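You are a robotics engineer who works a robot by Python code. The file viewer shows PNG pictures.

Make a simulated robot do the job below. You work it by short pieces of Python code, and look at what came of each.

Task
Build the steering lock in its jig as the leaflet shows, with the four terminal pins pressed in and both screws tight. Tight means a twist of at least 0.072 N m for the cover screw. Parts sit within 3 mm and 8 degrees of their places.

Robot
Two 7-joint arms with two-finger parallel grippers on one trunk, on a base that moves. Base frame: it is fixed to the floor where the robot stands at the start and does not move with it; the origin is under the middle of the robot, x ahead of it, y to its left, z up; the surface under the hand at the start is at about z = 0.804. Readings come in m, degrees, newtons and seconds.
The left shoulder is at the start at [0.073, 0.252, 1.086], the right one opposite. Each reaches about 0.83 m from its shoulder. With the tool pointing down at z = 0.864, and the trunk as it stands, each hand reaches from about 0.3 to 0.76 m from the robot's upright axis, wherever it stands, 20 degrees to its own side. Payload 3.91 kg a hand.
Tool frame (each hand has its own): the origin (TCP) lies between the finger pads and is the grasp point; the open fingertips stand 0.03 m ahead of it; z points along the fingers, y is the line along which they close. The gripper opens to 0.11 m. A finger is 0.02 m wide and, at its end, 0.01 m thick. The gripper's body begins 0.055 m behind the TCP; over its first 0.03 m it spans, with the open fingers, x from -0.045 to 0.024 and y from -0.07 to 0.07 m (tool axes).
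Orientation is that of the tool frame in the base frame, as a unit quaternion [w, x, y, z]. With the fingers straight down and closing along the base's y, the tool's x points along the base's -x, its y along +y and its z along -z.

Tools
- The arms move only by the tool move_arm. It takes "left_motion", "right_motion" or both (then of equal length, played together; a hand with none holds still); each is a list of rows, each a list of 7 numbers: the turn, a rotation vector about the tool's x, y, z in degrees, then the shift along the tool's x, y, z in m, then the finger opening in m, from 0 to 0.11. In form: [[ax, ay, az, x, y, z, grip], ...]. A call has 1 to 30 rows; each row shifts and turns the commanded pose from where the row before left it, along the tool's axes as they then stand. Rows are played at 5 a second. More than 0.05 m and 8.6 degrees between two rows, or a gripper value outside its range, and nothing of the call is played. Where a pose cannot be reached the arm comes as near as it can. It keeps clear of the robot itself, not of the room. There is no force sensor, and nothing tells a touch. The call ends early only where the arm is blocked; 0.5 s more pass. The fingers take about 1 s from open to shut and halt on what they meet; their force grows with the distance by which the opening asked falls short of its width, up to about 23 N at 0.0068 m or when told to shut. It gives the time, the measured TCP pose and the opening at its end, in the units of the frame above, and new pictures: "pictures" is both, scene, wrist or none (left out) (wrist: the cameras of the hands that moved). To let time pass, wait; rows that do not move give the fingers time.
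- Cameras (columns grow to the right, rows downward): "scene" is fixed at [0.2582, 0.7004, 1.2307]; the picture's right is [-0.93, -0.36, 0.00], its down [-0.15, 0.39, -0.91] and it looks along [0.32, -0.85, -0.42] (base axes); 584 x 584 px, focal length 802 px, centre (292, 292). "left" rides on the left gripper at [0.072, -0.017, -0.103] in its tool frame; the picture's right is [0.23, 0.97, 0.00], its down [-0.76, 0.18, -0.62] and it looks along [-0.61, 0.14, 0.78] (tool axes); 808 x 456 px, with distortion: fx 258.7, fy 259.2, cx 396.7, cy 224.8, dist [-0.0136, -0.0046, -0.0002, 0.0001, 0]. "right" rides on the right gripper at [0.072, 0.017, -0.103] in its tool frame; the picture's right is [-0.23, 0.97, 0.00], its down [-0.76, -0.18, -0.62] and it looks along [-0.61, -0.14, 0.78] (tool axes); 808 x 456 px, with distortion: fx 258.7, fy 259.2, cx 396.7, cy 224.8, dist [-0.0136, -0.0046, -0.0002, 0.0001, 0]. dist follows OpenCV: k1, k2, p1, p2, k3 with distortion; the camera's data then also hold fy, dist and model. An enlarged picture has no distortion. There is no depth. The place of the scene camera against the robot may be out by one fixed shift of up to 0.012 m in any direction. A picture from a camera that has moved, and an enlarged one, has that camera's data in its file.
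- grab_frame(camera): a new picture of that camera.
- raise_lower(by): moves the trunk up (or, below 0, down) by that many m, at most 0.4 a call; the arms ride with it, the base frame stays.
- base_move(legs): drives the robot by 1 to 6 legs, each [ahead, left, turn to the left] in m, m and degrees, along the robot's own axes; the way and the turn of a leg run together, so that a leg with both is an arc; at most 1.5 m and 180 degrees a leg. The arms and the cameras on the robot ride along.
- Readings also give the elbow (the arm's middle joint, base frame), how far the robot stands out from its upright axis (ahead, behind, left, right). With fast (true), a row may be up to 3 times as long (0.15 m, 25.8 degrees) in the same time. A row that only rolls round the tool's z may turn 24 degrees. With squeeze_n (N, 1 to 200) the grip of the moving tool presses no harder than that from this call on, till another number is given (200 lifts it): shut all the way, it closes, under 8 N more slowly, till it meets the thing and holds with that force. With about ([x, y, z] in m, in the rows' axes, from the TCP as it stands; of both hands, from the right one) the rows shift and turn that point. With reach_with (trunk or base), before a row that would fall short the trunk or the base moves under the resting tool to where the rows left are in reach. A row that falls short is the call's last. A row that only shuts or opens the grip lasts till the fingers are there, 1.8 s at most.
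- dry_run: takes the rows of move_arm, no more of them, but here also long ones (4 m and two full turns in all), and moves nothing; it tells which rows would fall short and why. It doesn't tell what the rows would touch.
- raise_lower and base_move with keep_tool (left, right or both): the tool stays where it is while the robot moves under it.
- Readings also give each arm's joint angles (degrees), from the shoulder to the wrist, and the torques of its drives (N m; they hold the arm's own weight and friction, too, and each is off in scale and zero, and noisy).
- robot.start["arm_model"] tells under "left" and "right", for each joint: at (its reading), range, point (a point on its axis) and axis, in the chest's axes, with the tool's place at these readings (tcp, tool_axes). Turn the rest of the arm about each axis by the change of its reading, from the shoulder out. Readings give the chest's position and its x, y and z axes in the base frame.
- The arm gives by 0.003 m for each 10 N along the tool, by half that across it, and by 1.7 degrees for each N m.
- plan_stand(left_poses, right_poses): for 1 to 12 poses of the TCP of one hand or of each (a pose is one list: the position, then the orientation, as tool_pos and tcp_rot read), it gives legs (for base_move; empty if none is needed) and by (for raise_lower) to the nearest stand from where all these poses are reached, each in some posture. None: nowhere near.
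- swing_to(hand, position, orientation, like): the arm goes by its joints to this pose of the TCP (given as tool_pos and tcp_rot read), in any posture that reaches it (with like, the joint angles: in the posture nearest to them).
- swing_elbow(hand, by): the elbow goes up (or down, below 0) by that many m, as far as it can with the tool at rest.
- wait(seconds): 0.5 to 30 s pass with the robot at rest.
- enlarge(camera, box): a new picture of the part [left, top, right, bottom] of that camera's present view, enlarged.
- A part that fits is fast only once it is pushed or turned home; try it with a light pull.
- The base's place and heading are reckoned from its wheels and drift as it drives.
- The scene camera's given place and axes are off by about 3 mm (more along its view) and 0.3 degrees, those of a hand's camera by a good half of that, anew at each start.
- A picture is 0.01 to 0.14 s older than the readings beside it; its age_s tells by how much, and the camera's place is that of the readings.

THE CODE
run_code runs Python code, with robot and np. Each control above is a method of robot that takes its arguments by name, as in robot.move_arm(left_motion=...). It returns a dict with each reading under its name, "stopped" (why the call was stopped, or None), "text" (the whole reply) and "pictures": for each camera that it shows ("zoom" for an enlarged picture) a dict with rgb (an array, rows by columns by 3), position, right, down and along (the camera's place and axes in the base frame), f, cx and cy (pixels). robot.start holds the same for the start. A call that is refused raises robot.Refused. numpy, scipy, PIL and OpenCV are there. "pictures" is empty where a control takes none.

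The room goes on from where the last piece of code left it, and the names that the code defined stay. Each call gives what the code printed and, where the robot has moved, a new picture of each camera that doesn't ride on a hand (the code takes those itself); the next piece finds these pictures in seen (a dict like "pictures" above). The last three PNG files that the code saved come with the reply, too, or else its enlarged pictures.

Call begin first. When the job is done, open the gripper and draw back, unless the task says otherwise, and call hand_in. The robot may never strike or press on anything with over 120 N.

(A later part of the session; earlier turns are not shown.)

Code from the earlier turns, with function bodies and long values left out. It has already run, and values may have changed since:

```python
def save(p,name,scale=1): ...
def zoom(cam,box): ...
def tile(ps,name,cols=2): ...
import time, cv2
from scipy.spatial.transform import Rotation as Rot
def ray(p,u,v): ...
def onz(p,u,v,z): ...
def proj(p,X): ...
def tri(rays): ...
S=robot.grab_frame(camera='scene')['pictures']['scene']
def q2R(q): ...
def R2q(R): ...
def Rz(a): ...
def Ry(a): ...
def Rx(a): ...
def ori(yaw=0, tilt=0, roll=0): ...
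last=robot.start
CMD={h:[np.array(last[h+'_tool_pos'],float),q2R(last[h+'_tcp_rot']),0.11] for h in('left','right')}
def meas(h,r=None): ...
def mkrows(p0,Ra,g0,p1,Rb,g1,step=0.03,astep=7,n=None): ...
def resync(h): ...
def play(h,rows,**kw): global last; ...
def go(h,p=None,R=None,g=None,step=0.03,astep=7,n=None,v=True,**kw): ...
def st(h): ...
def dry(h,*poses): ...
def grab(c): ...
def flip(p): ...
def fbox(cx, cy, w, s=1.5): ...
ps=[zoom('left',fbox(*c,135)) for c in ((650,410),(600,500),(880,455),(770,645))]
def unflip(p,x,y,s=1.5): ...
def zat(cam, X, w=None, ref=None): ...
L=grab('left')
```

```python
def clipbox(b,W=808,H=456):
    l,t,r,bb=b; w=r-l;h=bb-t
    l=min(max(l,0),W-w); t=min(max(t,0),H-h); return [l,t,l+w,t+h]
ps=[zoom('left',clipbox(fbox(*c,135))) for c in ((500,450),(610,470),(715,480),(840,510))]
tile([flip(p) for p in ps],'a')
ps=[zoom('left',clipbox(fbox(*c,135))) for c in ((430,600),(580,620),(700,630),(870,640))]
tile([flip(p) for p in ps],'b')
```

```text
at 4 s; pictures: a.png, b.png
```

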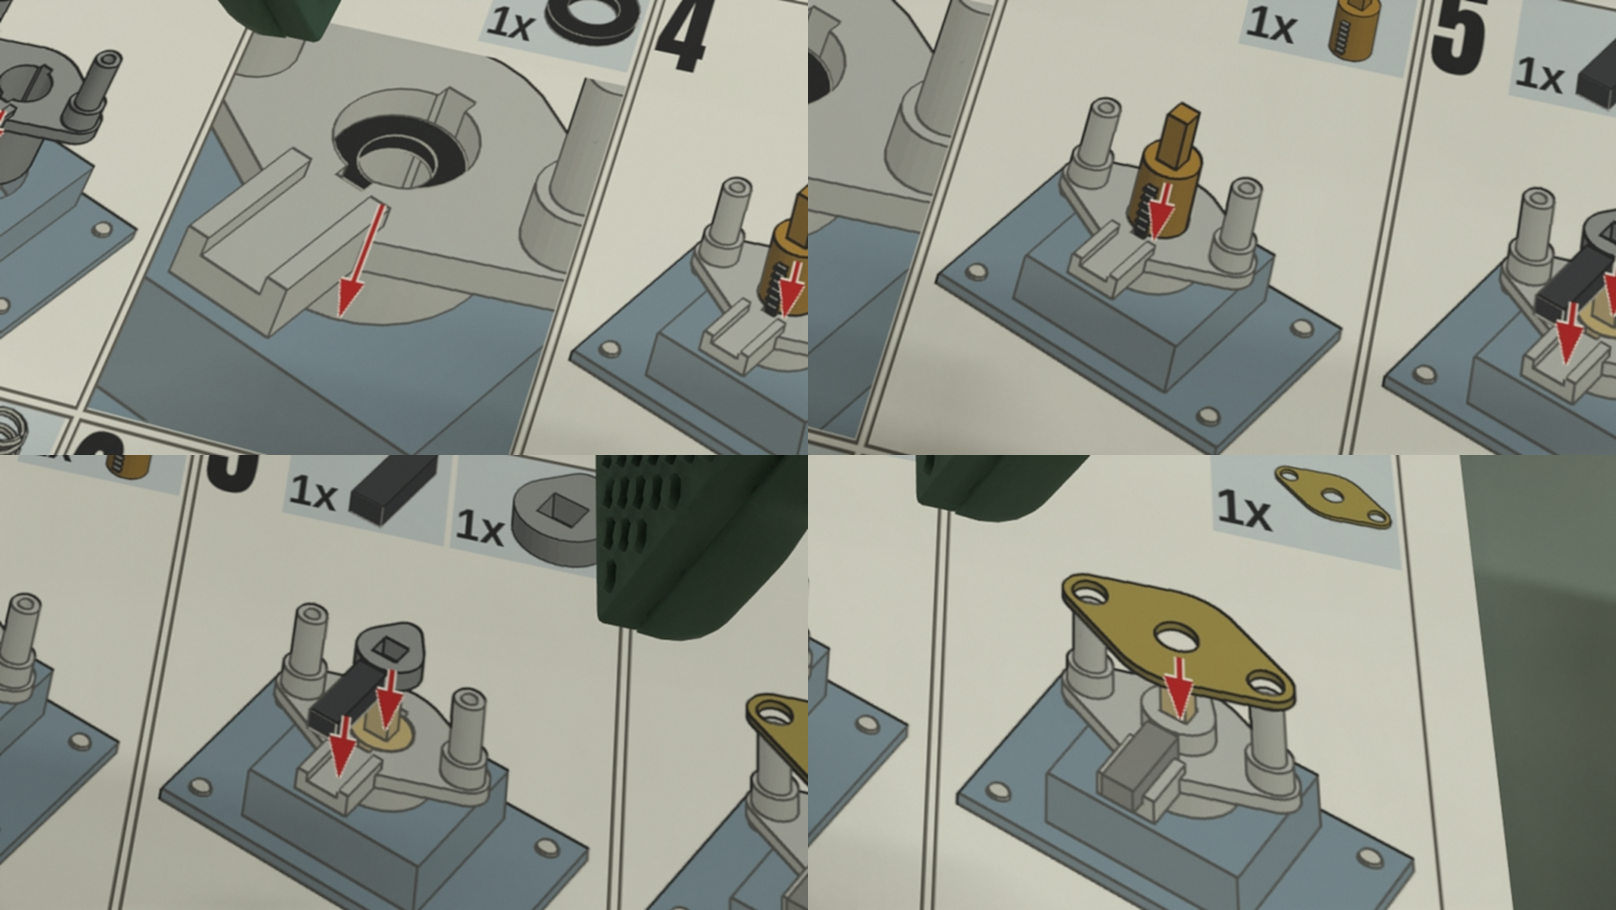

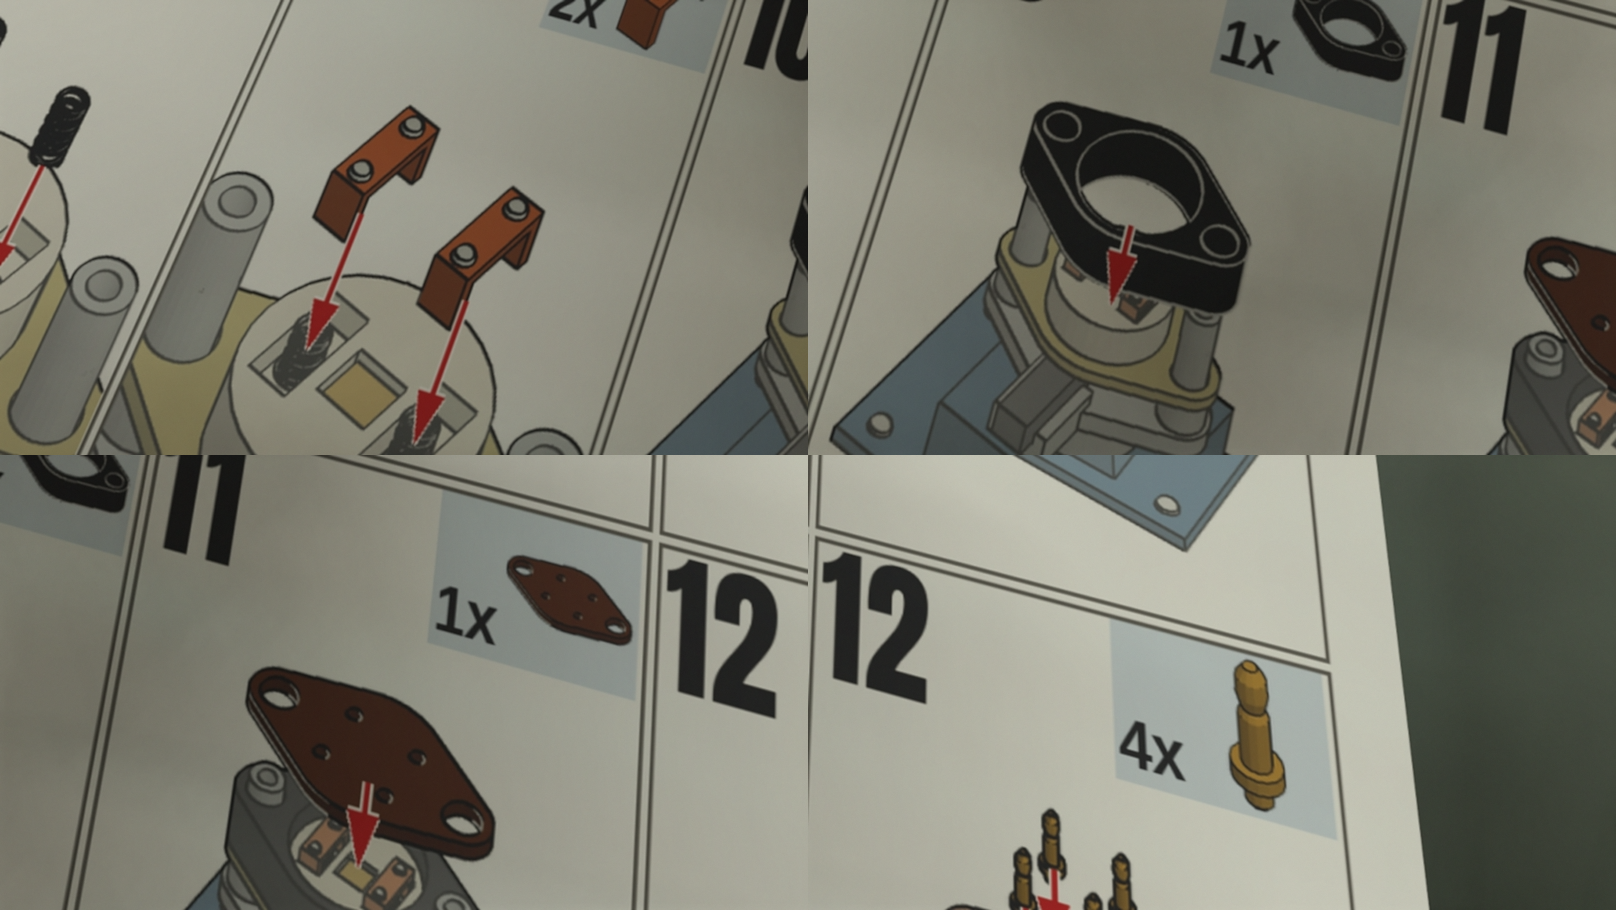

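```python
go('left',[0.58,-0.05,1.06],ori(-10,20))
go('left',[0.47,-0.10,0.98],ori(-10,0))
L=grab('left'); save(flip(L),'a',1.5)
def camrel(h,p,r=None):
    t,R=meas(h,r); return R.T@(p['position']-t), R.T@np.stack([p['right'],p['down'],p['along']],1)
print(camrel('left',L))
r=robot.wait(seconds=1); print(r['text']); L2=grab('left'); print(camrel('left',L2,r))
r=robot.wait(seconds=1); print(r['text']); L2=grab('left'); print(camrel('left',L2,r))
```

```text
left pos [ 0.5805 -0.0508  1.0613] err mm [ 0.5 -0.8  1.3] rot err [-0.03 -0.11  0.21] grip 0.11 J [134.2, 2.6, -82.5, 72.8, 83.1, -91.9, 60.3]
left pos [ 0.4695 -0.1019  0.9782] err mm [-0.5 -1.9 -1.8] rot err [0.   0.   0.36] grip 0.11 J [127.5, -4.3, -83.3, 77.6, 95.1, -97.4, 72.9]
(array([ 0.0728, -0.015 , -0.1031]), array([[ 0.2249, -0.7619, -0.6074],
       [ 0.9744,  0.1761,  0.14  ],
       [ 0.0003, -0.6233,  0.782 ]]))
t: 7.8
left_tool_pos: [0.47, -0.1016, 0.9787]
left_tcp_rot: [0.001, 0.084, 0.996, -0.001]
left_grip_width: 0.11
left_joint angles: [127.5, -4.2, -83.2, 77.6, 95.1, -97.4, 72.8]
left_joint torques: [15.71, 0.73, 10.2, -0.1, 0.07, -0.19, -0.17]
left_elbow: [0.4009, 0.1976, 1.1276]
right_tool_pos: [0.3237, -0.2866, 1.1356]
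right_tcp_rot: [0.0, 0.0, 1.0, -0.001]
right_grip_width: 0.1099
right_joint angles: [30.9, 129.7, 33.2, 125.0, 140.0, -88.8, 46.8]
right_joint torques: [8.42, 7.91, 4.83, -4.89, -0.02, 0.03, -0.01]
right_elbow: [0.0994, -0.4953, 1.3097]
trunk travel left (down, up): [-0.35, 0.164]
robot x, y, heading: [0.0012, 0.0042, -0.0]
stands out: [0.517, 0.307, 0.311, 0.577]
chest position: [0.0561, -0.0003, 1.0928]
chest axes: [[0.8583, 0.0, -0.5132], [0.0, 1.0, 0.0], [0.5132, 0.0, 0.8583]]
(array([ 0.0727, -0.0151, -0.1031]), array([[ 0.2245, -0.7631, -0.6061],
       [ 0.9745,  0.1752,  0.1405],
       [-0.001 , -0.6222,  0.783 ]]))
t: 8.8
left_tool_pos: [0.47, -0.1016, 0.9787]
left_tcp_rot: [0.001, 0.084, 0.996, -0.001]
left_grip_width: 0.11
left_joint angles: [127.5, -4.2, -83.2, 77.6, 95.1, -97.4, 72.8]
left_joint torques: [14.99, 0.24, 10.37, -0.07, 0.08, -0.27, -0.12]
left_elbow: [0.4009, 0.1976, 1.1276]
right_tool_pos: [0.3237, -0.2866, 1.1356]
right_tcp_rot: [0.0, 0.0, 1.0, -0.001]
right_grip_width: 0.1099
right_joint angles: [30.9, 129.7, 33.2, 125.0, 140.0, -88.8, 46.8]
right_joint torques: [8.17, 8.17, 4.9, -4.84, -0.02, 0.03, -0.04]
right_elbow: [0.0994, -0.4953, 1.3097]
trunk travel left (down, up): [-0.35, 0.164]
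robot x, y, heading: [0.0012, 0.0042, -0.0]
stands out: [0.517, 0.307, 0.311, 0.577]
chest position: [0.0561, -0.0003, 1.0928]
chest axes: [[0.8583, 0.0, -0.5132], [0.0, 1.0, 0.0], [0.5132, 0.0, 0.8583]]
(array([ 0.0727, -0.0151, -0.1031]), array([[ 0.2246, -0.7631, -0.6061],
       [ 0.9745,  0.1752,  0.1405],
       [-0.001 , -0.6222,  0.783 ]]))
at 9 s; pictures: scene, a.png
```

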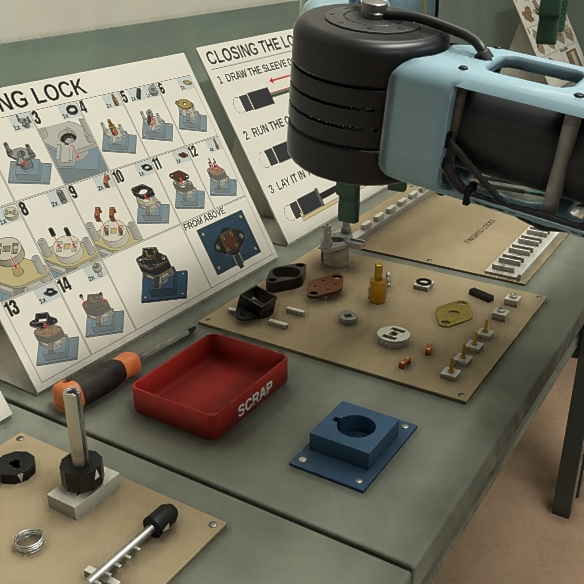

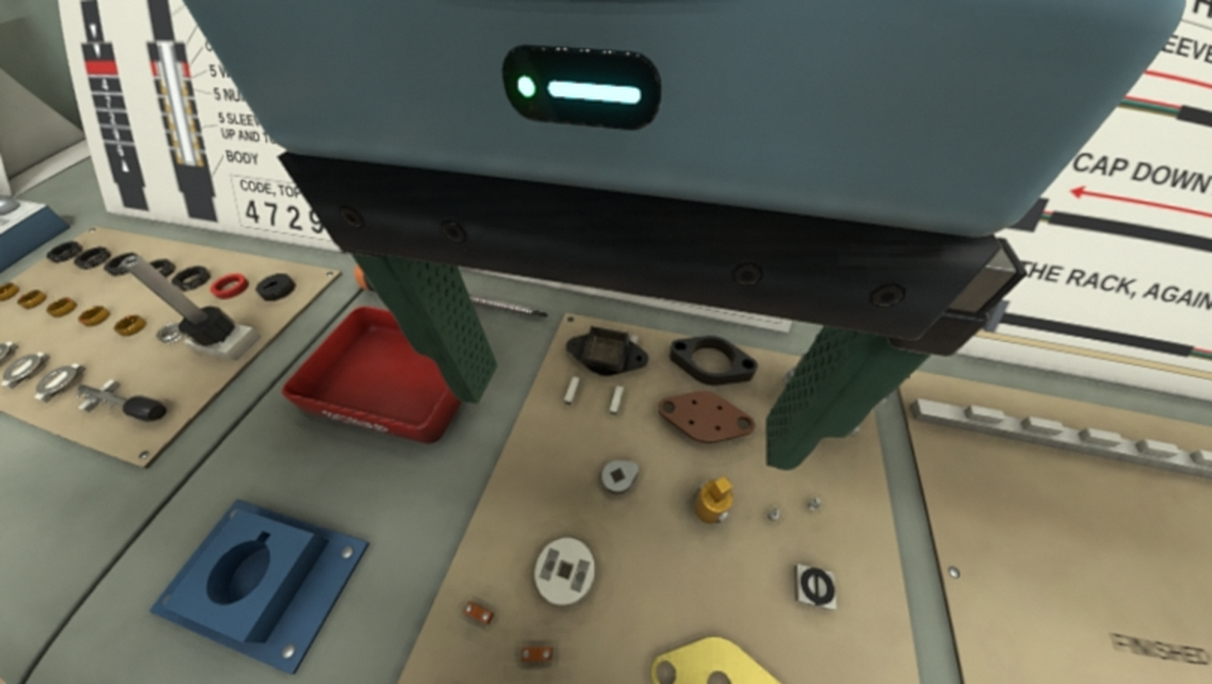

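```python
go('left',[0.50,-0.05,1.10],ori(-10,20))
dry('left',([0.50,0.33,1.25],ori(0,50)))
go('left',[0.50,0.33,1.25],ori(0,50))
dry('right',([0.42,-0.13,0.98],ori(-10,0)))
go('right',[0.42,-0.13,0.98],ori(-10,0))
def settle(t=0.6):
    global last
    last=robot.wait(seconds=t)
settle(); st('right')
Rr=grab('right'); save(flip(Rr),'a',1.5); print(camrel('right',Rr))
```

```text
left pos [ 0.4985 -0.0493  1.0998] err mm [-1.5  0.7 -0.2] rot err [ 0.19 -0.13  0.25] grip 0.11 J [139.9, 5.6, -78.4, 87.8, 89.1, -98.3, 72.7]
6 left hand would fall short: row 3, 4, 5, 6 (row 3: the arm would meet the robot's body; short by 0.043 m and 4.0 degrees; another posture of the arm reaches the last pose; with reach_with the robot looks for a place from which the rows are in reach)
left pos [0.4982 0.3301 1.2499] err mm [-1.8  0.1 -0.1] rot err [ 0.05  0.05 -0.1 ] grip 0.11 J [145.6, 62.3, -65.0, 112.4, 80.5, -96.7, 47.1]
4 every row is in reach
right pos [ 0.4171 -0.1286  0.9773] err mm [-2.9  1.4 -2.7] rot err [-0.12 -0.1   0.02] grip 0.1099 J [-26.4, 146.0, 68.0, 119.7, 112.6, -75.5, 87.5]
right pos [ 0.4159 -0.1287  0.9788] err mm [-4.1  1.3 -1.2] rot err [-0.01 -0.11  0.02] grip 0.1099 J [-26.3, 145.9, 67.9, 119.8, 112.6, -75.3, 87.4]
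(array([ 0.072 ,  0.0183, -0.103 ]), array([[-0.2284, -0.7617, -0.6064],
       [ 0.9736, -0.1787, -0.1422],
       [ 0.    , -0.6228,  0.7824]]))
at 16 s; pictures: scene, a.png
```

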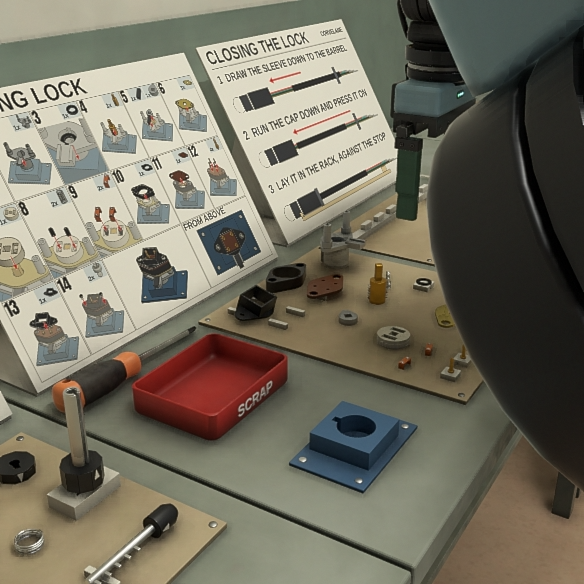

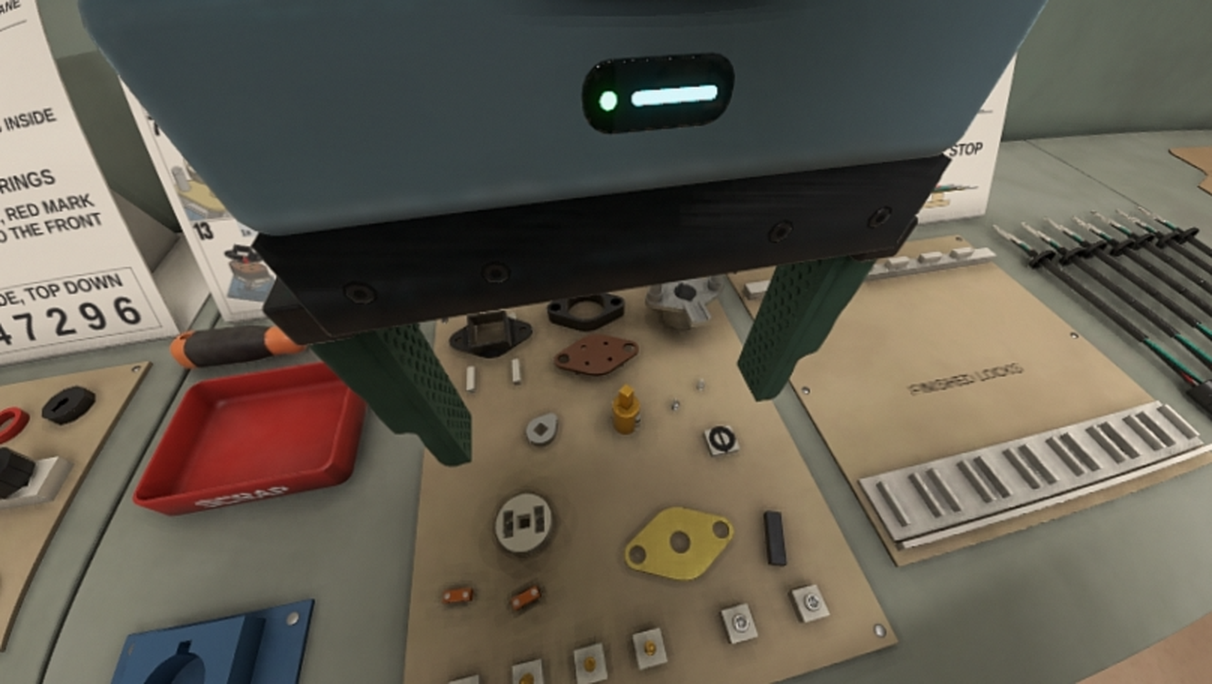

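```python
from scipy.optimize import least_squares
AM=robot.start['arm_model']
def fk(h,q,r=None,full=False):
    r=r or last
    m=AM[h]; R=np.eye(3); t=np.zeros(3); pts=[]
    for i in range(7):
        a=np.array(m['axis'][i]); a=a/np.linalg.norm(a); c=np.array(m['point'][i])
        pts.append(R@c+t)
        Ri=Rot.from_rotvec(a*np.radians(q[i]-m['at'][i])).as_matrix()
        t=R@(c-Ri@c)+t; R=R@Ri
    C=np.array(r['chest axes']).T; c0=np.array(r['chest position'])
    p=C@(R@np.array(m['tcp'])+t)+c0; Rt=C@R@np.array(m['tool_axes']).T
    if full: return p,Rt,[C@x+c0 for x in pts]
    return p,Rt
for h in('left','right'):
    p,R,pts=fk(h,last[h+'_joint angles'],full=True); print(p,meas(h)[0],np.degrees(Rot.from_matrix(R@meas(h)[1].T).as_rotvec()),pts[3],last[h+'_elbow'],pts[5])
def ik(h,p,R,q0,w=0.02,margin=True):
    rg=np.array(AM[h]['range']); mid=rg.mean(1); half=(rg[:,1]-rg[:,0])/2
    def f(q):
        pp,RR=fk(h,q)
        return np.r_[(pp-p)*1000,np.degrees(Rot.from_matrix(RR@R.T).as_rotvec())*3,w*10*((q-mid)/half)**4 if margin else w*(q-q0)]
    s=least_squares(f,np.clip(q0,rg[:,0]+.1,rg[:,1]-.1),bounds=(rg[:,0],rg[:,1]))
    return s.x,np.linalg.norm(s.fun[:6])
for nm,p in dict(jig=[.415,.13,.90],jighi=[.415,.13,1.03],housing=[.56,-.27,.86],screw=[.32,-.22,.85],pin=[.36,-.02,.85],cover=[.6,-.08,.85]).items():
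    for q0 in ([100,20,70,80,-90,-90,-60],[100,20,-70,80,90,-90,60],[100,20,70,80,90,90,60],[100,20,-70,80,-90,90,60]):
        q,e=ik('right',np.array(p),ori(-10,0),np.array(q0,float))
        print(nm,q.round(0),round(e,2),fk('right',q,full=True)[2][3])
```

```text
[0.4983 0.3295 1.2491] [0.4977 0.3299 1.2499] [-0.0538 -0.0962  0.039 ] [0.2276 0.5335 1.1764] [0.2272, 0.5356, 1.1763] [0.3527 0.3292 1.3711]
[ 0.4163 -0.129   0.978 ] [ 0.4159 -0.1287  0.9788] [ 0.0441 -0.0664  0.0645] [ 0.3234 -0.416   1.2343] [0.3255, -0.4165, 1.2339] [ 0.4157 -0.129   1.1679]
jig [ 116.  -23.  147.    2. -114. -111.   37.] 200.72 [ 0.3822 -0.1374  1.0323]
jig [127.  -8. -95.  85.  96. -85. 102.] 0.0 [ 0.3971 -0.177   1.1155]
jig [113. -23. 147.   2.  67. 105. 172.] 237.74 [ 0.3799 -0.1374  1.0205]
jig [127.  -8. -96.  85. -83.  84. -78.] 0.0 [ 0.3965 -0.1766  1.1202]
jighi [ 133.  -23.  147.    2. -107. -115.   43.] 198.46 [ 0.384  -0.1374  1.1266]
jighi [141.  -8. -89.  80. 110. -92.  98.] 0.0 [ 0.3773 -0.1756  1.2001]
jighi [132. -23. 147.   2.  67. 115. 172.] 247.71 [ 0.3847 -0.1374  1.1208]
jighi [143.  -8. -90.  80. -68.  90. -82.] 0.0 [ 0.375  -0.1757  1.2061]
housing [ 151.  -23.  147.   90. -126.  -54.  -30.] 7.75 [ 0.3546 -0.1374  1.2237]
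housing [121.  46. -96.  92.  90. -84.  56.] 0.0 [ 0.3268 -0.4697  1.0815]
housing [151. -23. 147.  90.  54.  54. 150.] 7.82 [ 0.3546 -0.1374  1.2236]
housing [ 122.   46.  -97.   92.  -90.   83. -124.] 0.0 [ 0.3271 -0.4694  1.0851]
screw [162. -23. 147. 144. -89. -57. -91.] 74.99 [ 0.325  -0.1374  1.2722]
screw [ 152.   48. -136.  144.   86.  -62.   98.] 1.86 [ 0.2868 -0.4876  1.1886]
screw [162. -23. 147. 144.  91.  57.  89.] 75.03 [ 0.3251 -0.1374  1.2721]
screw [ 143.   53. -126.  144.  -96.   69.  -82.] 1.94 [ 0.2825 -0.5037  1.1533]
pin [150. -23. 147. 129. -91. -85. -81.] 224.24 [ 0.3579 -0.1374  1.2167]
pin [ 123.   17. -100.  120.   87.  -81.  113.] 0.0 [ 0.3998 -0.3216  1.0917]
pin [150. -23. 147. 129.  89.  85.  99.] 224.3 [ 0.358  -0.1374  1.2165]
pin [ 124.   17. -101.  120.  -93.   80.  -67.] 0.0 [ 0.3999 -0.3207  1.0965]
cover [ 126.  -23.  147.   25. -143.  -89.   19.] 56.39 [ 0.3867 -0.1374  1.0888]
cover [120.  16. -97.  71.  91. -83.  65.] 0.0 [ 0.4014 -0.3135  1.0757]
cover [134. -23. 147.  47.  53.  79. 172.] 72.43 [ 0.3831 -0.1374  1.1331]
cover [ 121.   15.  -99.   71.  -87.   82. -115.] 0.0 [ 0.4016 -0.3128  1.0814]
at 16 s; pictures: none, as the robot has not moved
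```

```python
_go=go
def go(h,p=None,R=None,g=None,check=True,**kw):
    p0,Ra,g0=CMD[h]
    p1=p0 if p is None else np.array(p,float); R1=Ra if R is None else R
    if check and (np.linalg.norm(p1-p0)>0.03 or Rot.from_matrix(Ra.T@R1).magnitude()>0.15):
        rows=mkrows(p0,Ra,g0,p1,R1,g0,0.04,10)
        if len(rows)>30: rows=mkrows(p0,Ra,g0,p1,R1,g0,n=30)
        t=robot.dry_run(**{h+'_motion':rows})['text']
        if 'every row is in reach' not in t: raise RuntimeError('dry run: '+t)
    return _go(h,p,R,g,**kw)
last=robot.raise_lower(by=0.10); print(last['text'])
resync('left'); resync('right')
```

```text
t: 18.2
left_tool_pos: [0.4993, 0.3303, 1.3499]
left_tcp_rot: [0.422, 0.0, 0.907, 0.0]
left_grip_width: 0.11
left_joint angles: [114.0, 51.6, -38.1, 108.8, 67.4, -108.9, 40.6]
left_joint torques: [11.4, -1.26, 7.69, -0.68, -0.26, 0.29, -0.22]
left_elbow: [0.2644, 0.5012, 1.231]
right_tool_pos: [0.4192, -0.1292, 1.0801]
right_tcp_rot: [0.001, 0.087, 0.996, 0.001]
right_grip_width: 0.1099
right_joint angles: [-39.8, 146.7, 68.5, 114.2, 111.0, -76.7, 83.8]
right_joint torques: [18.55, 0.87, 7.6, -2.11, 0.05, -0.04, 0.03]
right_elbow: [0.3081, -0.4128, 1.3276]
trunk travel left (down, up): [-0.45, 0.064]
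robot x, y, heading: [0.0012, 0.0042, -0.0]
stands out: [0.529, 0.28, 0.583, 0.483]
chest position: [0.0294, -0.0007, 1.2006]
chest axes: [[0.9362, 0.0, -0.3514], [0.0, 1.0, -0.0001], [0.3514, 0.0001, 0.9362]]
at 18 s; pictures: scene
```

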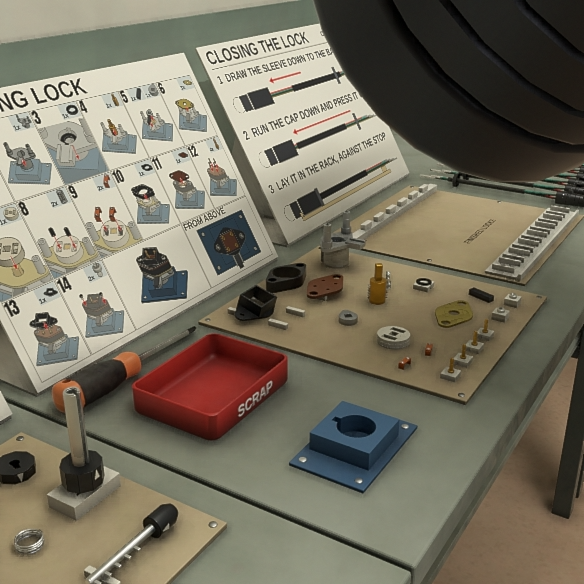

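```python
for nm,p in dict(jig=[.415,.13,.90],jighi=[.415,.13,1.03],housing=[.56,-.27,.86],screw=[.32,-.22,.85],pin=[.36,-.02,.85],cover=[.6,-.08,.85],sw=[.45,-.28,1.15]).items():
    q,e=ik('right',np.array(p),ori(-10,0),np.array([100,20,-70,80,90,-90,60.]))
    print(nm,q.round(0),round(e,2),fk('right',q,full=True)[2][3])
go('right',[.45,-.28,1.15],ori(-10,0))
def swing(h,p,R,like=None):
    global last
    kw={} if like is None else dict(like=[float(x) for x in like])
    last=robot.swing_to(hand=h,position=[float(x) for x in p],orientation=[float(x) for x in R2q(R)],**kw)
    if last['stopped']: print('STOPPED',last['stopped']); resync(h)
    else: CMD[h][0]=np.array(p,float); CMD[h][1]=R.copy()
    st(h)
swing('right',[.45,-.28,1.15],ori(-10,0),q)
print(last['text'])
```

```text
jig [101.  -9. -97.  76.  82. -83.  96.] 0.0 [ 0.3667 -0.1717  1.1336]
jighi [120.  -8. -96.  79. 100. -85.  97.] 0.0 [ 0.3693 -0.1744  1.2425]
housing [ 96.  40. -91.  79.  81. -77.  51.] 0.0 [ 0.3141 -0.442   1.1222]
screw [ 86.  56. -95. 132.  62. -81.  90.] 0.0 [ 0.2394 -0.5112  1.1028]
pin [  96.   17. -102.  110.   71.  -80.  106.] 0.0 [ 0.3624 -0.3219  1.1038]
cover [ 96.   9. -91.  54.  80. -78.  56.] 0.0 [ 0.37   -0.2748  1.1066]
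sw [ 138.   54. -100.  107.  109.  -97.   63.] 0.0 [ 0.2447 -0.505   1.2903]
right pos [ 0.4489 -0.2827  1.1513] err mm [-1.1 -2.7  1.3] rot err [ 0.1  -0.12  0.02] grip 0.1099 J [-32.7, 127.0, 68.9, 106.9, 112.9, -92.4, 60.4]
right pos [ 0.4491 -0.2794  1.151 ] err mm [-0.9  0.6  1. ] rot err [ 0.23 -0.02  0.02] grip 0.1099 J [133.1, 54.3, -93.8, 106.8, 107.2, -100.1, 63.6]
t: 27.1
left_tool_pos: [0.4974, 0.3304, 1.3516]
left_tcp_rot: [0.423, 0.001, 0.906, -0.001]
left_grip_width: 0.11
left_joint angles: [113.3, 51.2, -37.3, 108.9, 66.9, -109.4, 40.5]
left_joint torques: [11.13, -0.7, 7.58, -0.01, -0.44, 0.5, -0.13]
left_elbow: [0.266, 0.501, 1.2308]
right_tool_pos: [0.4491, -0.2794, 1.151]
right_tcp_rot: [0.0, 0.087, 0.996, 0.002]
right_grip_width: 0.1099
right_joint angles: [133.1, 54.3, -93.8, 106.8, 107.2, -100.1, 63.6]
right_joint torques: [16.76, -2.1, 7.48, -1.66, -0.11, 0.11, -0.02]
right_elbow: [0.2466, -0.5047, 1.2776]
trunk travel left (down, up): [-0.45, 0.064]
robot x, y, heading: [0.0012, 0.0042, -0.0]
stands out: [0.527, 0.28, 0.581, 0.574]
chest position: [0.0278, 0.0002, 1.2013]
chest axes: [[0.9378, 0.0, -0.3472], [0.0, 1.0, 0.0], [0.3472, 0.0, 0.9378]]
at 27 s; pictures: scene
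```

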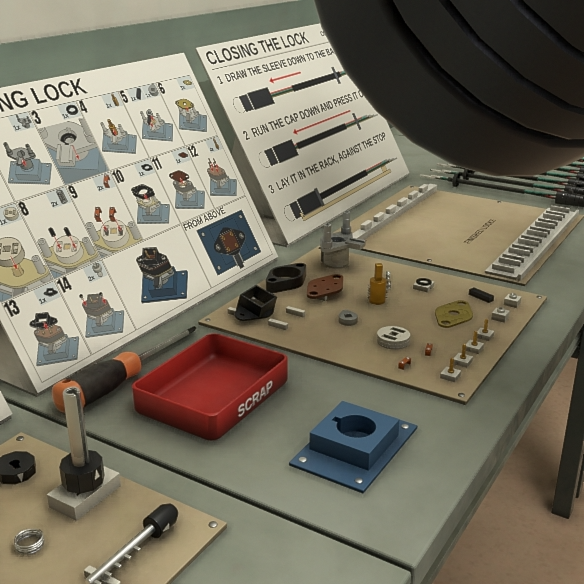

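```python
go('right',[.44,-.05,1.03],ori(-10,0))
go('right',[.42,.13,0.93],ori(-10,0)); settle(); st('right')
Rr=grab('right'); save(flip(Rr),'a',1.5); print(camrel('right',Rr))
Z=zat('right',[.415,.13,.82],330,Rr); save(flip(Z),'b',1.5)
```

```text
right pos [ 0.4399 -0.0483  1.0283] err mm [-0.1  1.7 -1.7] rot err [0.12 0.1  0.02] grip 0.1099 J [123.0, 21.2, -99.3, 103.7, 100.0, -82.6, 90.9]
right pos [0.4182 0.1315 0.931 ] err mm [-1.8  1.5  1. ] rot err [0.12 0.1  0.02] grip 0.1099 J [110.9, -9.9, -103.4, 77.0, 93.5, -77.0, 96.4]
right pos [0.4175 0.1304 0.9315] err mm [-2.5  0.4  1.5] rot err [0.24 0.09 0.13] grip 0.1099 J [110.9, -9.7, -103.3, 77.2, 93.5, -76.9, 96.5]
(array([ 0.0713,  0.0177, -0.1041]), array([[-0.2291, -0.7607, -0.6074],
       [ 0.9734, -0.1783, -0.144 ],
       [ 0.0013, -0.6242,  0.7813]]))
at 32 s; pictures: scene, a.png, b.png
```

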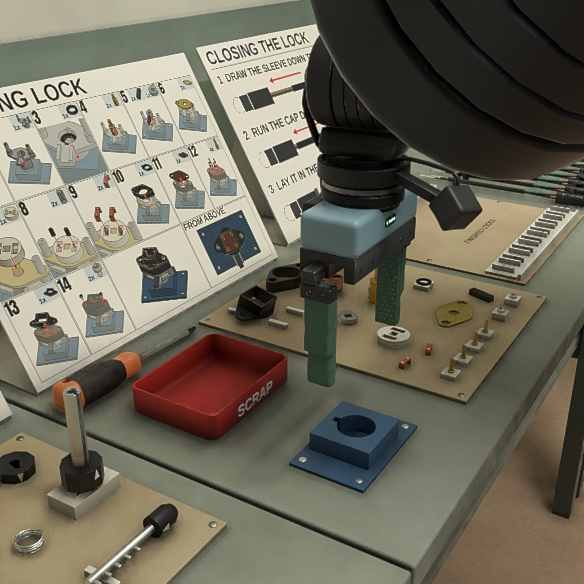

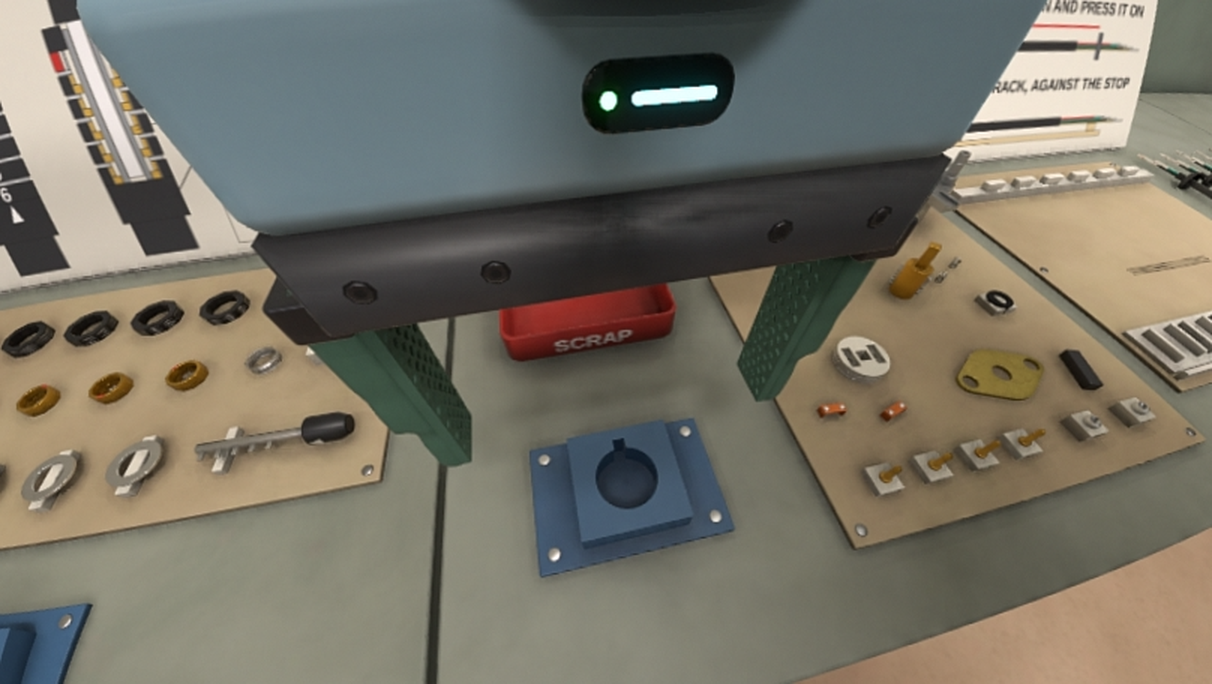

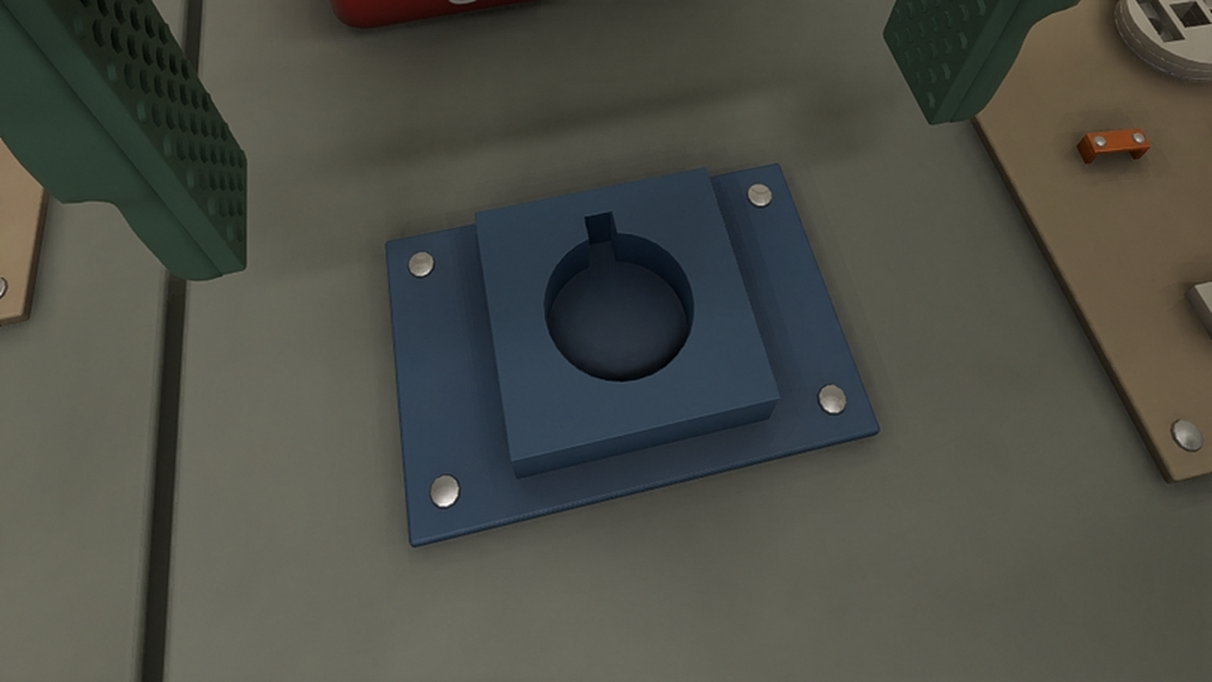

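```python
JIG=np.array([.415,.13,.82])
CAL=[]
def snap(h,pts,w=None):
    P=grab(h); d=dict(h=h,full=P,tcp=meas(h),cmd=(CMD[h][0].copy(),CMD[h][1].copy()),q=list(last[h+'_joint angles']),r=last)
    d['z']=[zat(h,X,w,P) for X in pts]
    return d
poses=[([.42,.13,0.93],(-10,0)),([.42,.13,0.90],(-10,0)),([.42,.13,0.88],(-10,0)),([.45,.13,0.90],(-10,0)),([.43,.11,0.90],(25,0)),([.415,.14,0.90],(60,0)),([.415,.14,0.90],(90,0)),([.42,.12,0.90],(-45,0)),([.42,.12,0.90],(-80,0)),([.40,.13,0.90],(-10,20)),([.41,.10,0.89],(30,25))]
for p,o in poses:
    go('right',p,ori(*o),v=False); settle(0.8); st('right')
    d=snap('right',[JIG],230); CAL.append(d); print(camrel('right',d['full'])[0])
tile([flip(d['z'][0])[::2,::2] for d in CAL],'a',3)
```

```text
right pos [0.4175 0.1304 0.9315] err mm [-2.5  0.4  1.5] rot err [0.12 0.1  0.13] grip 0.1099 J [110.9, -9.7, -103.3, 77.2, 93.5, -76.9, 96.5]
[ 0.0711  0.0175 -0.1041]
right pos [0.4181 0.1298 0.9015] err mm [-1.9 -0.2  1.5] rot err [0.12 0.1  0.13] grip 0.1099 J [108.3, -10.5, -106.1, 75.6, 92.0, -74.1, 96.1]
[ 0.0718  0.0172 -0.1027]
right pos [0.4189 0.1292 0.8795] err mm [-1.1 -0.8 -0.5] rot err [0.12 0.1  0.13] grip 0.1099 J [106.1, -10.8, -107.3, 74.3, 90.4, -72.8, 95.6]
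[ 0.0725  0.0171 -0.1057]
right pos [0.4487 0.1301 0.9   ] err mm [-1.3  0.1  0. ] rot err [0.12 0.1  0.13] grip 0.1099 J [107.0, -11.2, -105.0, 68.5, 92.2, -75.3, 89.9]
[ 0.0729  0.0172 -0.1037]
right pos [0.4292 0.1114 0.9012] err mm [-0.8  1.4  1.2] rot err [ 0.22  0.05 -0.04] grip 0.1099 J [107.8, -6.9, -105.2, 77.6, 90.6, -74.7, 59.8]
[ 0.073   0.0148 -0.1012]
right pos [0.4141 0.1394 0.8995] err mm [-0.9 -0.6 -0.5] rot err [0.2  0.11 0.  ] grip 0.1099 J [107.3, -11.6, -104.7, 74.4, 90.8, -75.5, 26.3]
[ 0.072   0.0156 -0.1054]
right pos [0.4147 0.1385 0.9004] err mm [-0.3 -1.5  0.4] rot err [ 0.08  0.24 -0.08] grip 0.1099 J [106.7, -11.8, -104.5, 73.8, 90.6, -75.8, -4.0]
[ 0.0703  0.0167 -0.1041]
right pos [0.4186 0.1201 0.9004] err mm [-1.4  0.1  0.4] rot err [-0.06  0.15 -0.18] grip 0.1099 J [108.9, -8.9, -106.5, 77.5, 92.2, -73.9, 131.4]
[ 0.0717  0.0178 -0.1031]
right pos [0.4206 0.1199 0.9009] err mm [ 0.6 -0.1  0.9] rot err [ 0.    0.   -0.02] grip 0.1099 J [109.7, -8.8, -106.6, 77.8, 92.4, -73.6, 166.6]
[ 0.0729  0.0165 -0.1032]
right pos [0.4003 0.129  0.9001] err mm [ 0.3 -1.   0.1] rot err [ 0.11 -0.01  0.12] grip 0.1099 J [116.8, -15.5, -115.3, 88.6, 77.6, -71.8, 118.5]
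[ 0.071   0.0171 -0.1035]
right pos [0.4103 0.1004 0.8903] err mm [0.3 0.4 0.3] rot err [ 0.01  0.01 -0.07] grip 0.1099 J [120.5, -5.2, -121.6, 102.8, 62.8, -53.2, 92.0]
[ 0.0714  0.0156 -0.1044]
at 57 s; pictures: scene, a.png
```

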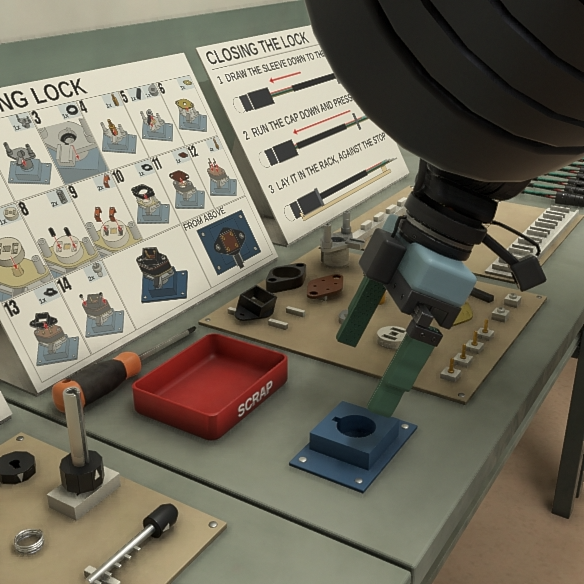

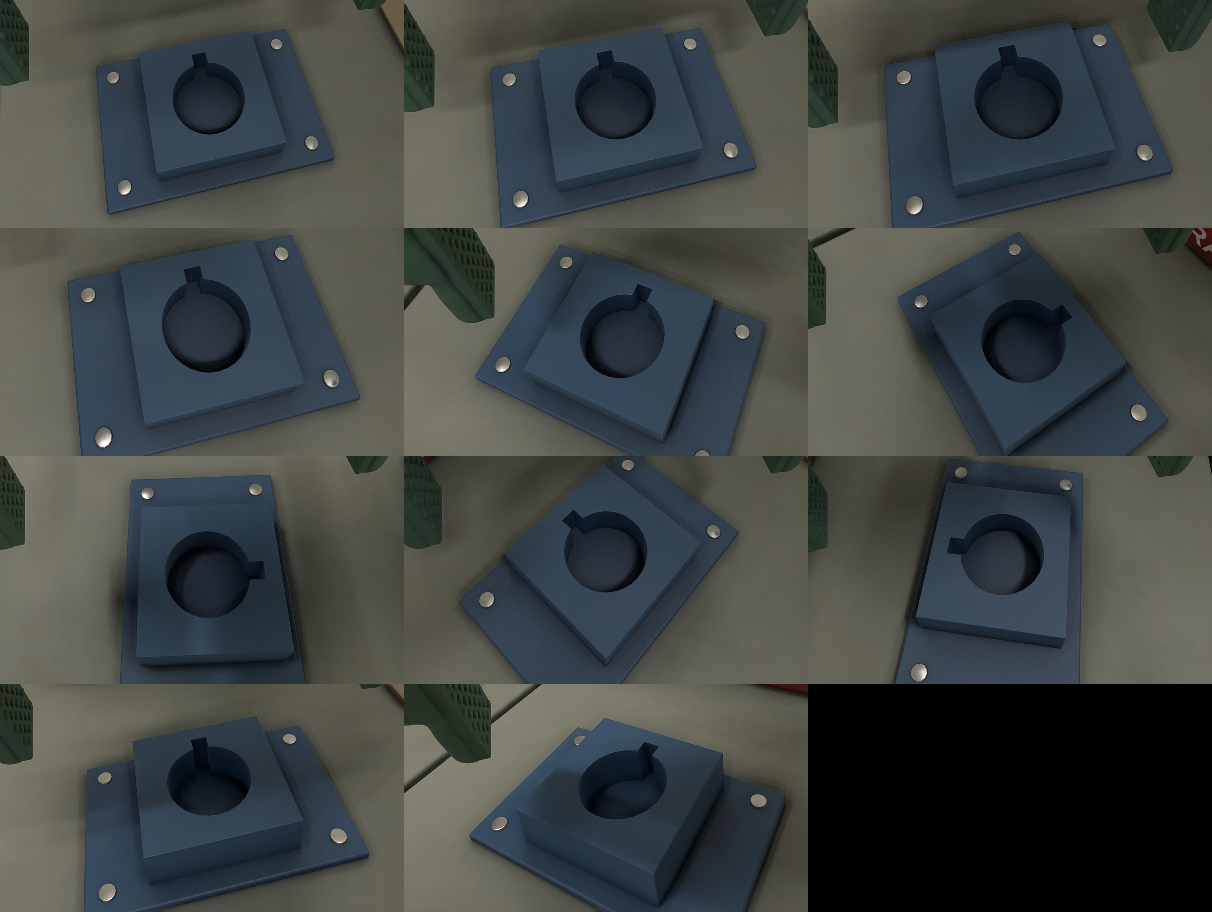

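```python
go('right',[.42,.12,0.96],ori(-10,0))
def T2(k,x,y): # tile coords -> ray
    p=CAL[k]['z'][0]; return ray(p,808-2*(x-404*(k%3)),455-2*(y-228*(k//3)))
A=[(538,58),(669,29),(702,149),(560,182),(509,79),(690,44),(730,150),(520,199)]
B=[(133,741),(256,716),(302,821),(145,857),(104,777),(289,739),(338,836),(107,892)]
for a,b in zip(A,B): print(tri([T2(1,*a),T2(9,*b)]))
from scipy.ndimage import map_coordinates, gaussian_filter
def prep(v):
    if 'lin' not in v:
        v['lin']=gaussian_filter(v['rgb'].astype(np.float32),(0.7,0.7,0))
    return v['lin']
def find_edges(v,uv,nn,search,pol=None,minc=2.0):
    im=prep(v); H,W=im.shape[:2]
    s=np.arange(-search-1.5,search+1.51,0.5); tt=np.stack([-nn[:,1],nn[:,0]],1)
    prof=0
    for k in(-2,-1,0,1,2):
        P=uv[:,None,:]+s[None,:,None]*nn[:,None,:]+k*tt[:,None,:]-0.5
        prof=prof+np.stack([map_coordinates(im[...,c],[P[...,1],P[...,0]],order=1,mode='nearest') for c in range(3)],-1)/5
    g=(prof[:,2:]-prof[:,:-2]); s2=s[1:-1]
    mag=np.linalg.norm(g,axis=-1)/np.sqrt(3)
    if pol is not None:
        sg=g.sum(-1)*pol[:,None]; mag=np.where(sg<0,0,mag)
    sc=mag*np.exp(-0.5*(s2/(search*0.9))**2)
    ismax=np.zeros_like(mag,bool); ismax[:,1:-1]=(mag[:,1:-1]>=mag[:,:-2])&(mag[:,1:-1]>=mag[:,2:])
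    sc=sc*ismax
    i=np.clip(sc.argmax(1),1,len(s2)-2); r=np.arange(len(uv))
    a,b,c=mag[r,i-1],mag[r,i],mag[r,i+1]
    den=a-2*b+c; off=np.where(den<-1e-6,0.5*(a-c)/np.where(den<-1e-6,den,-1),0)
    d=s2[i]+0.5*np.clip(off,-1,1)
    ok=(sc.max(1)>0)&(b>minc)&(uv[:,0]>3)&(uv[:,0]<W-3)&(uv[:,1]>3)&(uv[:,1]<H-3)
    return uv+d[:,None]*nn, ok, np.minimum(b/8,1)
def circ(c,r,n=36,a0=0,a1=360,R=np.eye(3)):
    a=np.radians(a0+(a1-a0)*(np.arange(n)+.5)/n)
    P=np.stack([r*np.cos(a),r*np.sin(a),0*a],1)@R.T+np.array(c); T=np.stack([-np.sin(a),np.cos(a),0*a],1)@R.T
    return P,T
def seg(a,b,n=12,m=0.08):
    a=np.array(a,float);b=np.array(b,float); t=np.linspace(m,1-m,n)[:,None]
    return a+(b-a)*t,np.tile((b-a)/np.linalg.norm(b-a),(n,1))
def poly(pts,n=12,closed=True,m=0.08):
    pts=list(pts); k=len(pts)
    return [seg(pts[i],pts[(i+1)%k],n,m) for i in range(k if closed else k-1)]
def cat(cs): return np.vstack([c[0] for c in cs]),np.vstack([c[1] for c in cs])
def xf(c,R,t): return c[0]@R.T+t,c[1]@R.T
def vR(v): return np.stack([v['right'],v['down'],v['along']],1)
def withpose(v,t,R):
    w=dict(v); w['position']=t; w['right'],w['down'],w['along']=R[:,0],R[:,1],R[:,2]; return w
def efit(fn,x0,searches=(12,6,3,2),prior=None,scale=None,verbose=True,minc=2.0):
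    # fn(x)-> list of (view,P,T)
    x=np.array(x0,float)
    for s in searches:
        obs=[]
        for v,P,T in fn(x):
            uv=np.atleast_2d(proj(v,P)); tt=np.atleast_2d(proj(v,P+T*1e-4))-uv; tt/=np.linalg.norm(tt,axis=1)[:,None]+1e-12
            nn=np.stack([tt[:,1],-tt[:,0]],1)
            e,ok,w=find_edges(v,uv,nn,s,minc=minc); obs.append((e,nn,ok,w))
        def res(x):
            out=[(((np.atleast_2d(proj(v,P))-e)*nn).sum(1)*w)[ok] for (v,P,T),(e,nn,ok,w) in zip(fn(x),obs)]
            if prior is not None: out.append(prior(x))
            return np.concatenate(out)
        sol=least_squares(res,x,loss='cauchy',f_scale=max(0.4,s/5),x_scale='jac' if scale is None else scale,diff_step=None,max_nfev=30)
        x=sol.x
    r=sol.fun
    try: sd=np.sqrt(np.diag(np.linalg.pinv(sol.jac.T@sol.jac)))*max(0.3,np.median(abs(r))*1.5)
    except Exception: sd=x*0
    if verbose: print('fit n',len(r),'med',np.median(abs(r)).round(2),'inl',(abs(r)<0.8).mean().round(2))
    efit.sd=sd
    return x
def overlay(v,P,color=(0,255,0),img=None,s=1):
    im=v['rgb'].copy() if img is None else img
    if img is None and s!=1: im=cv2.resize(im,None,fx=s,fy=s,interpolation=cv2.INTER_CUBIC)
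    im=np.ascontiguousarray(im)
    for u,w in np.atleast_2d(proj(v,P)):
        if abs(u)<5000 and abs(w)<5000: cv2.circle(im,(int(round((u*s-.5)*16)),int(round((w*s-.5)*16))),14,color,-1,cv2.LINE_AA,4)
    return im
```

```text
right pos [0.4202 0.1189 0.96  ] err mm [ 0.2 -1.1  0. ] rot err [ 0.02  0.23 -0.21] grip 0.1099 J [118.8, -8.7, -107.2, 80.0, 102.0, -73.5, 95.9]
(array([0.4442, 0.149 , 0.8324]), [0.00016667101276285186, 0.0001666710127628627])
(array([0.436 , 0.0923, 0.8302]), [0.0016803327188572921, 0.001680332718857322])
(array([0.3857, 0.1024, 0.8251]), [8.010993539410728e-05, 8.010993539417192e-05])
(array([0.3959, 0.1577, 0.8266]), [0.0005796508661226037, 0.0005796508661226359])
(array([0.4519, 0.164 , 0.8091]), [0.0003589779684243938, 0.00035897796842445094])
(array([0.4349, 0.0768, 0.8087]), [0.00016145702522673687, 0.00016145702522668594])
(array([0.3841, 0.0863, 0.8077]), [2.577044161633052e-05, 2.577044161632443e-05])
(array([0.401 , 0.1739, 0.8079]), [0.0001543124041810393, 0.00015431240418104468])
at 59 s; pictures: scene
```

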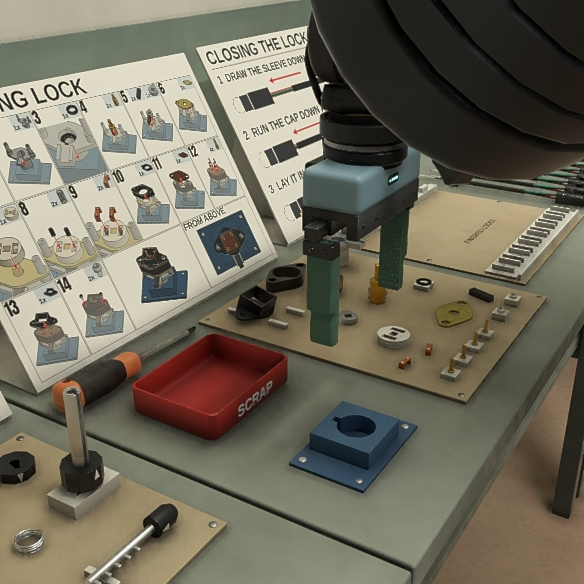

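```python
def jigmodel(g):
    a,b,r,kw,ke,rx,ry,rz,rr=g
    cs=poly([(a,b,0),(a,-b,0),(-a,-b,0),(-a,b,0)],14)+[circ((0,0,0),r,44,15,345)]
    cs+=poly([(r,kw,0),(ke,kw,0),(ke,-kw,0),(r,-kw,0)],4,False,.2)
    cs+=[circ((sx*rx,sy*ry,rz),rr,14) for sx in(1,-1) for sy in(1,-1)]
    return cat(cs)
def corr(v,c):
    R=vR(v); return withpose(v,v['position']+R@c[:3],R@Rot.from_rotvec(c[3:6]).as_matrix())
for d in CAL: prep(d['z'][0])
def fn(x):
    P,T=xf(jigmodel(x[4:13]),Rz(x[2]),np.array([x[0],x[1],x[3]]))
    return [(corr(d['z'][0],x[13:19]),P,T) for d in CAL]
x0=np.r_[.418,.1255,-11,.827,.028,.028,.0155,.003,.021,.026,.0445,-.019,.003,np.zeros(6)]
x=efit(fn,x0,(20,12,8,5,3,2),prior=lambda x:np.r_[x[13:16]/.002,x[16:19]/.004])
print(x[:4],x[4:13]*1000,x[13:16]*1000,np.degrees(x[16:]))
tile([overlay(v,P)[::-1,::-1] for v,P,T in [fn(x)[k] for k in (0,3,5,7,9,10)]],'a',2)
```

```text
fit n 1363 med 0.55 inl 0.61
[ 0.4181  0.1251 -9.6437  0.8225] [ 28.2458  30.3532  17.6806   3.5917  23.2653  27.2853  46.5573 -16.9848   3.1205] [-0.786  -0.174  -6.2259] [-0.1908  0.5935 -1.1492]
at 59 s; pictures: a.png
```

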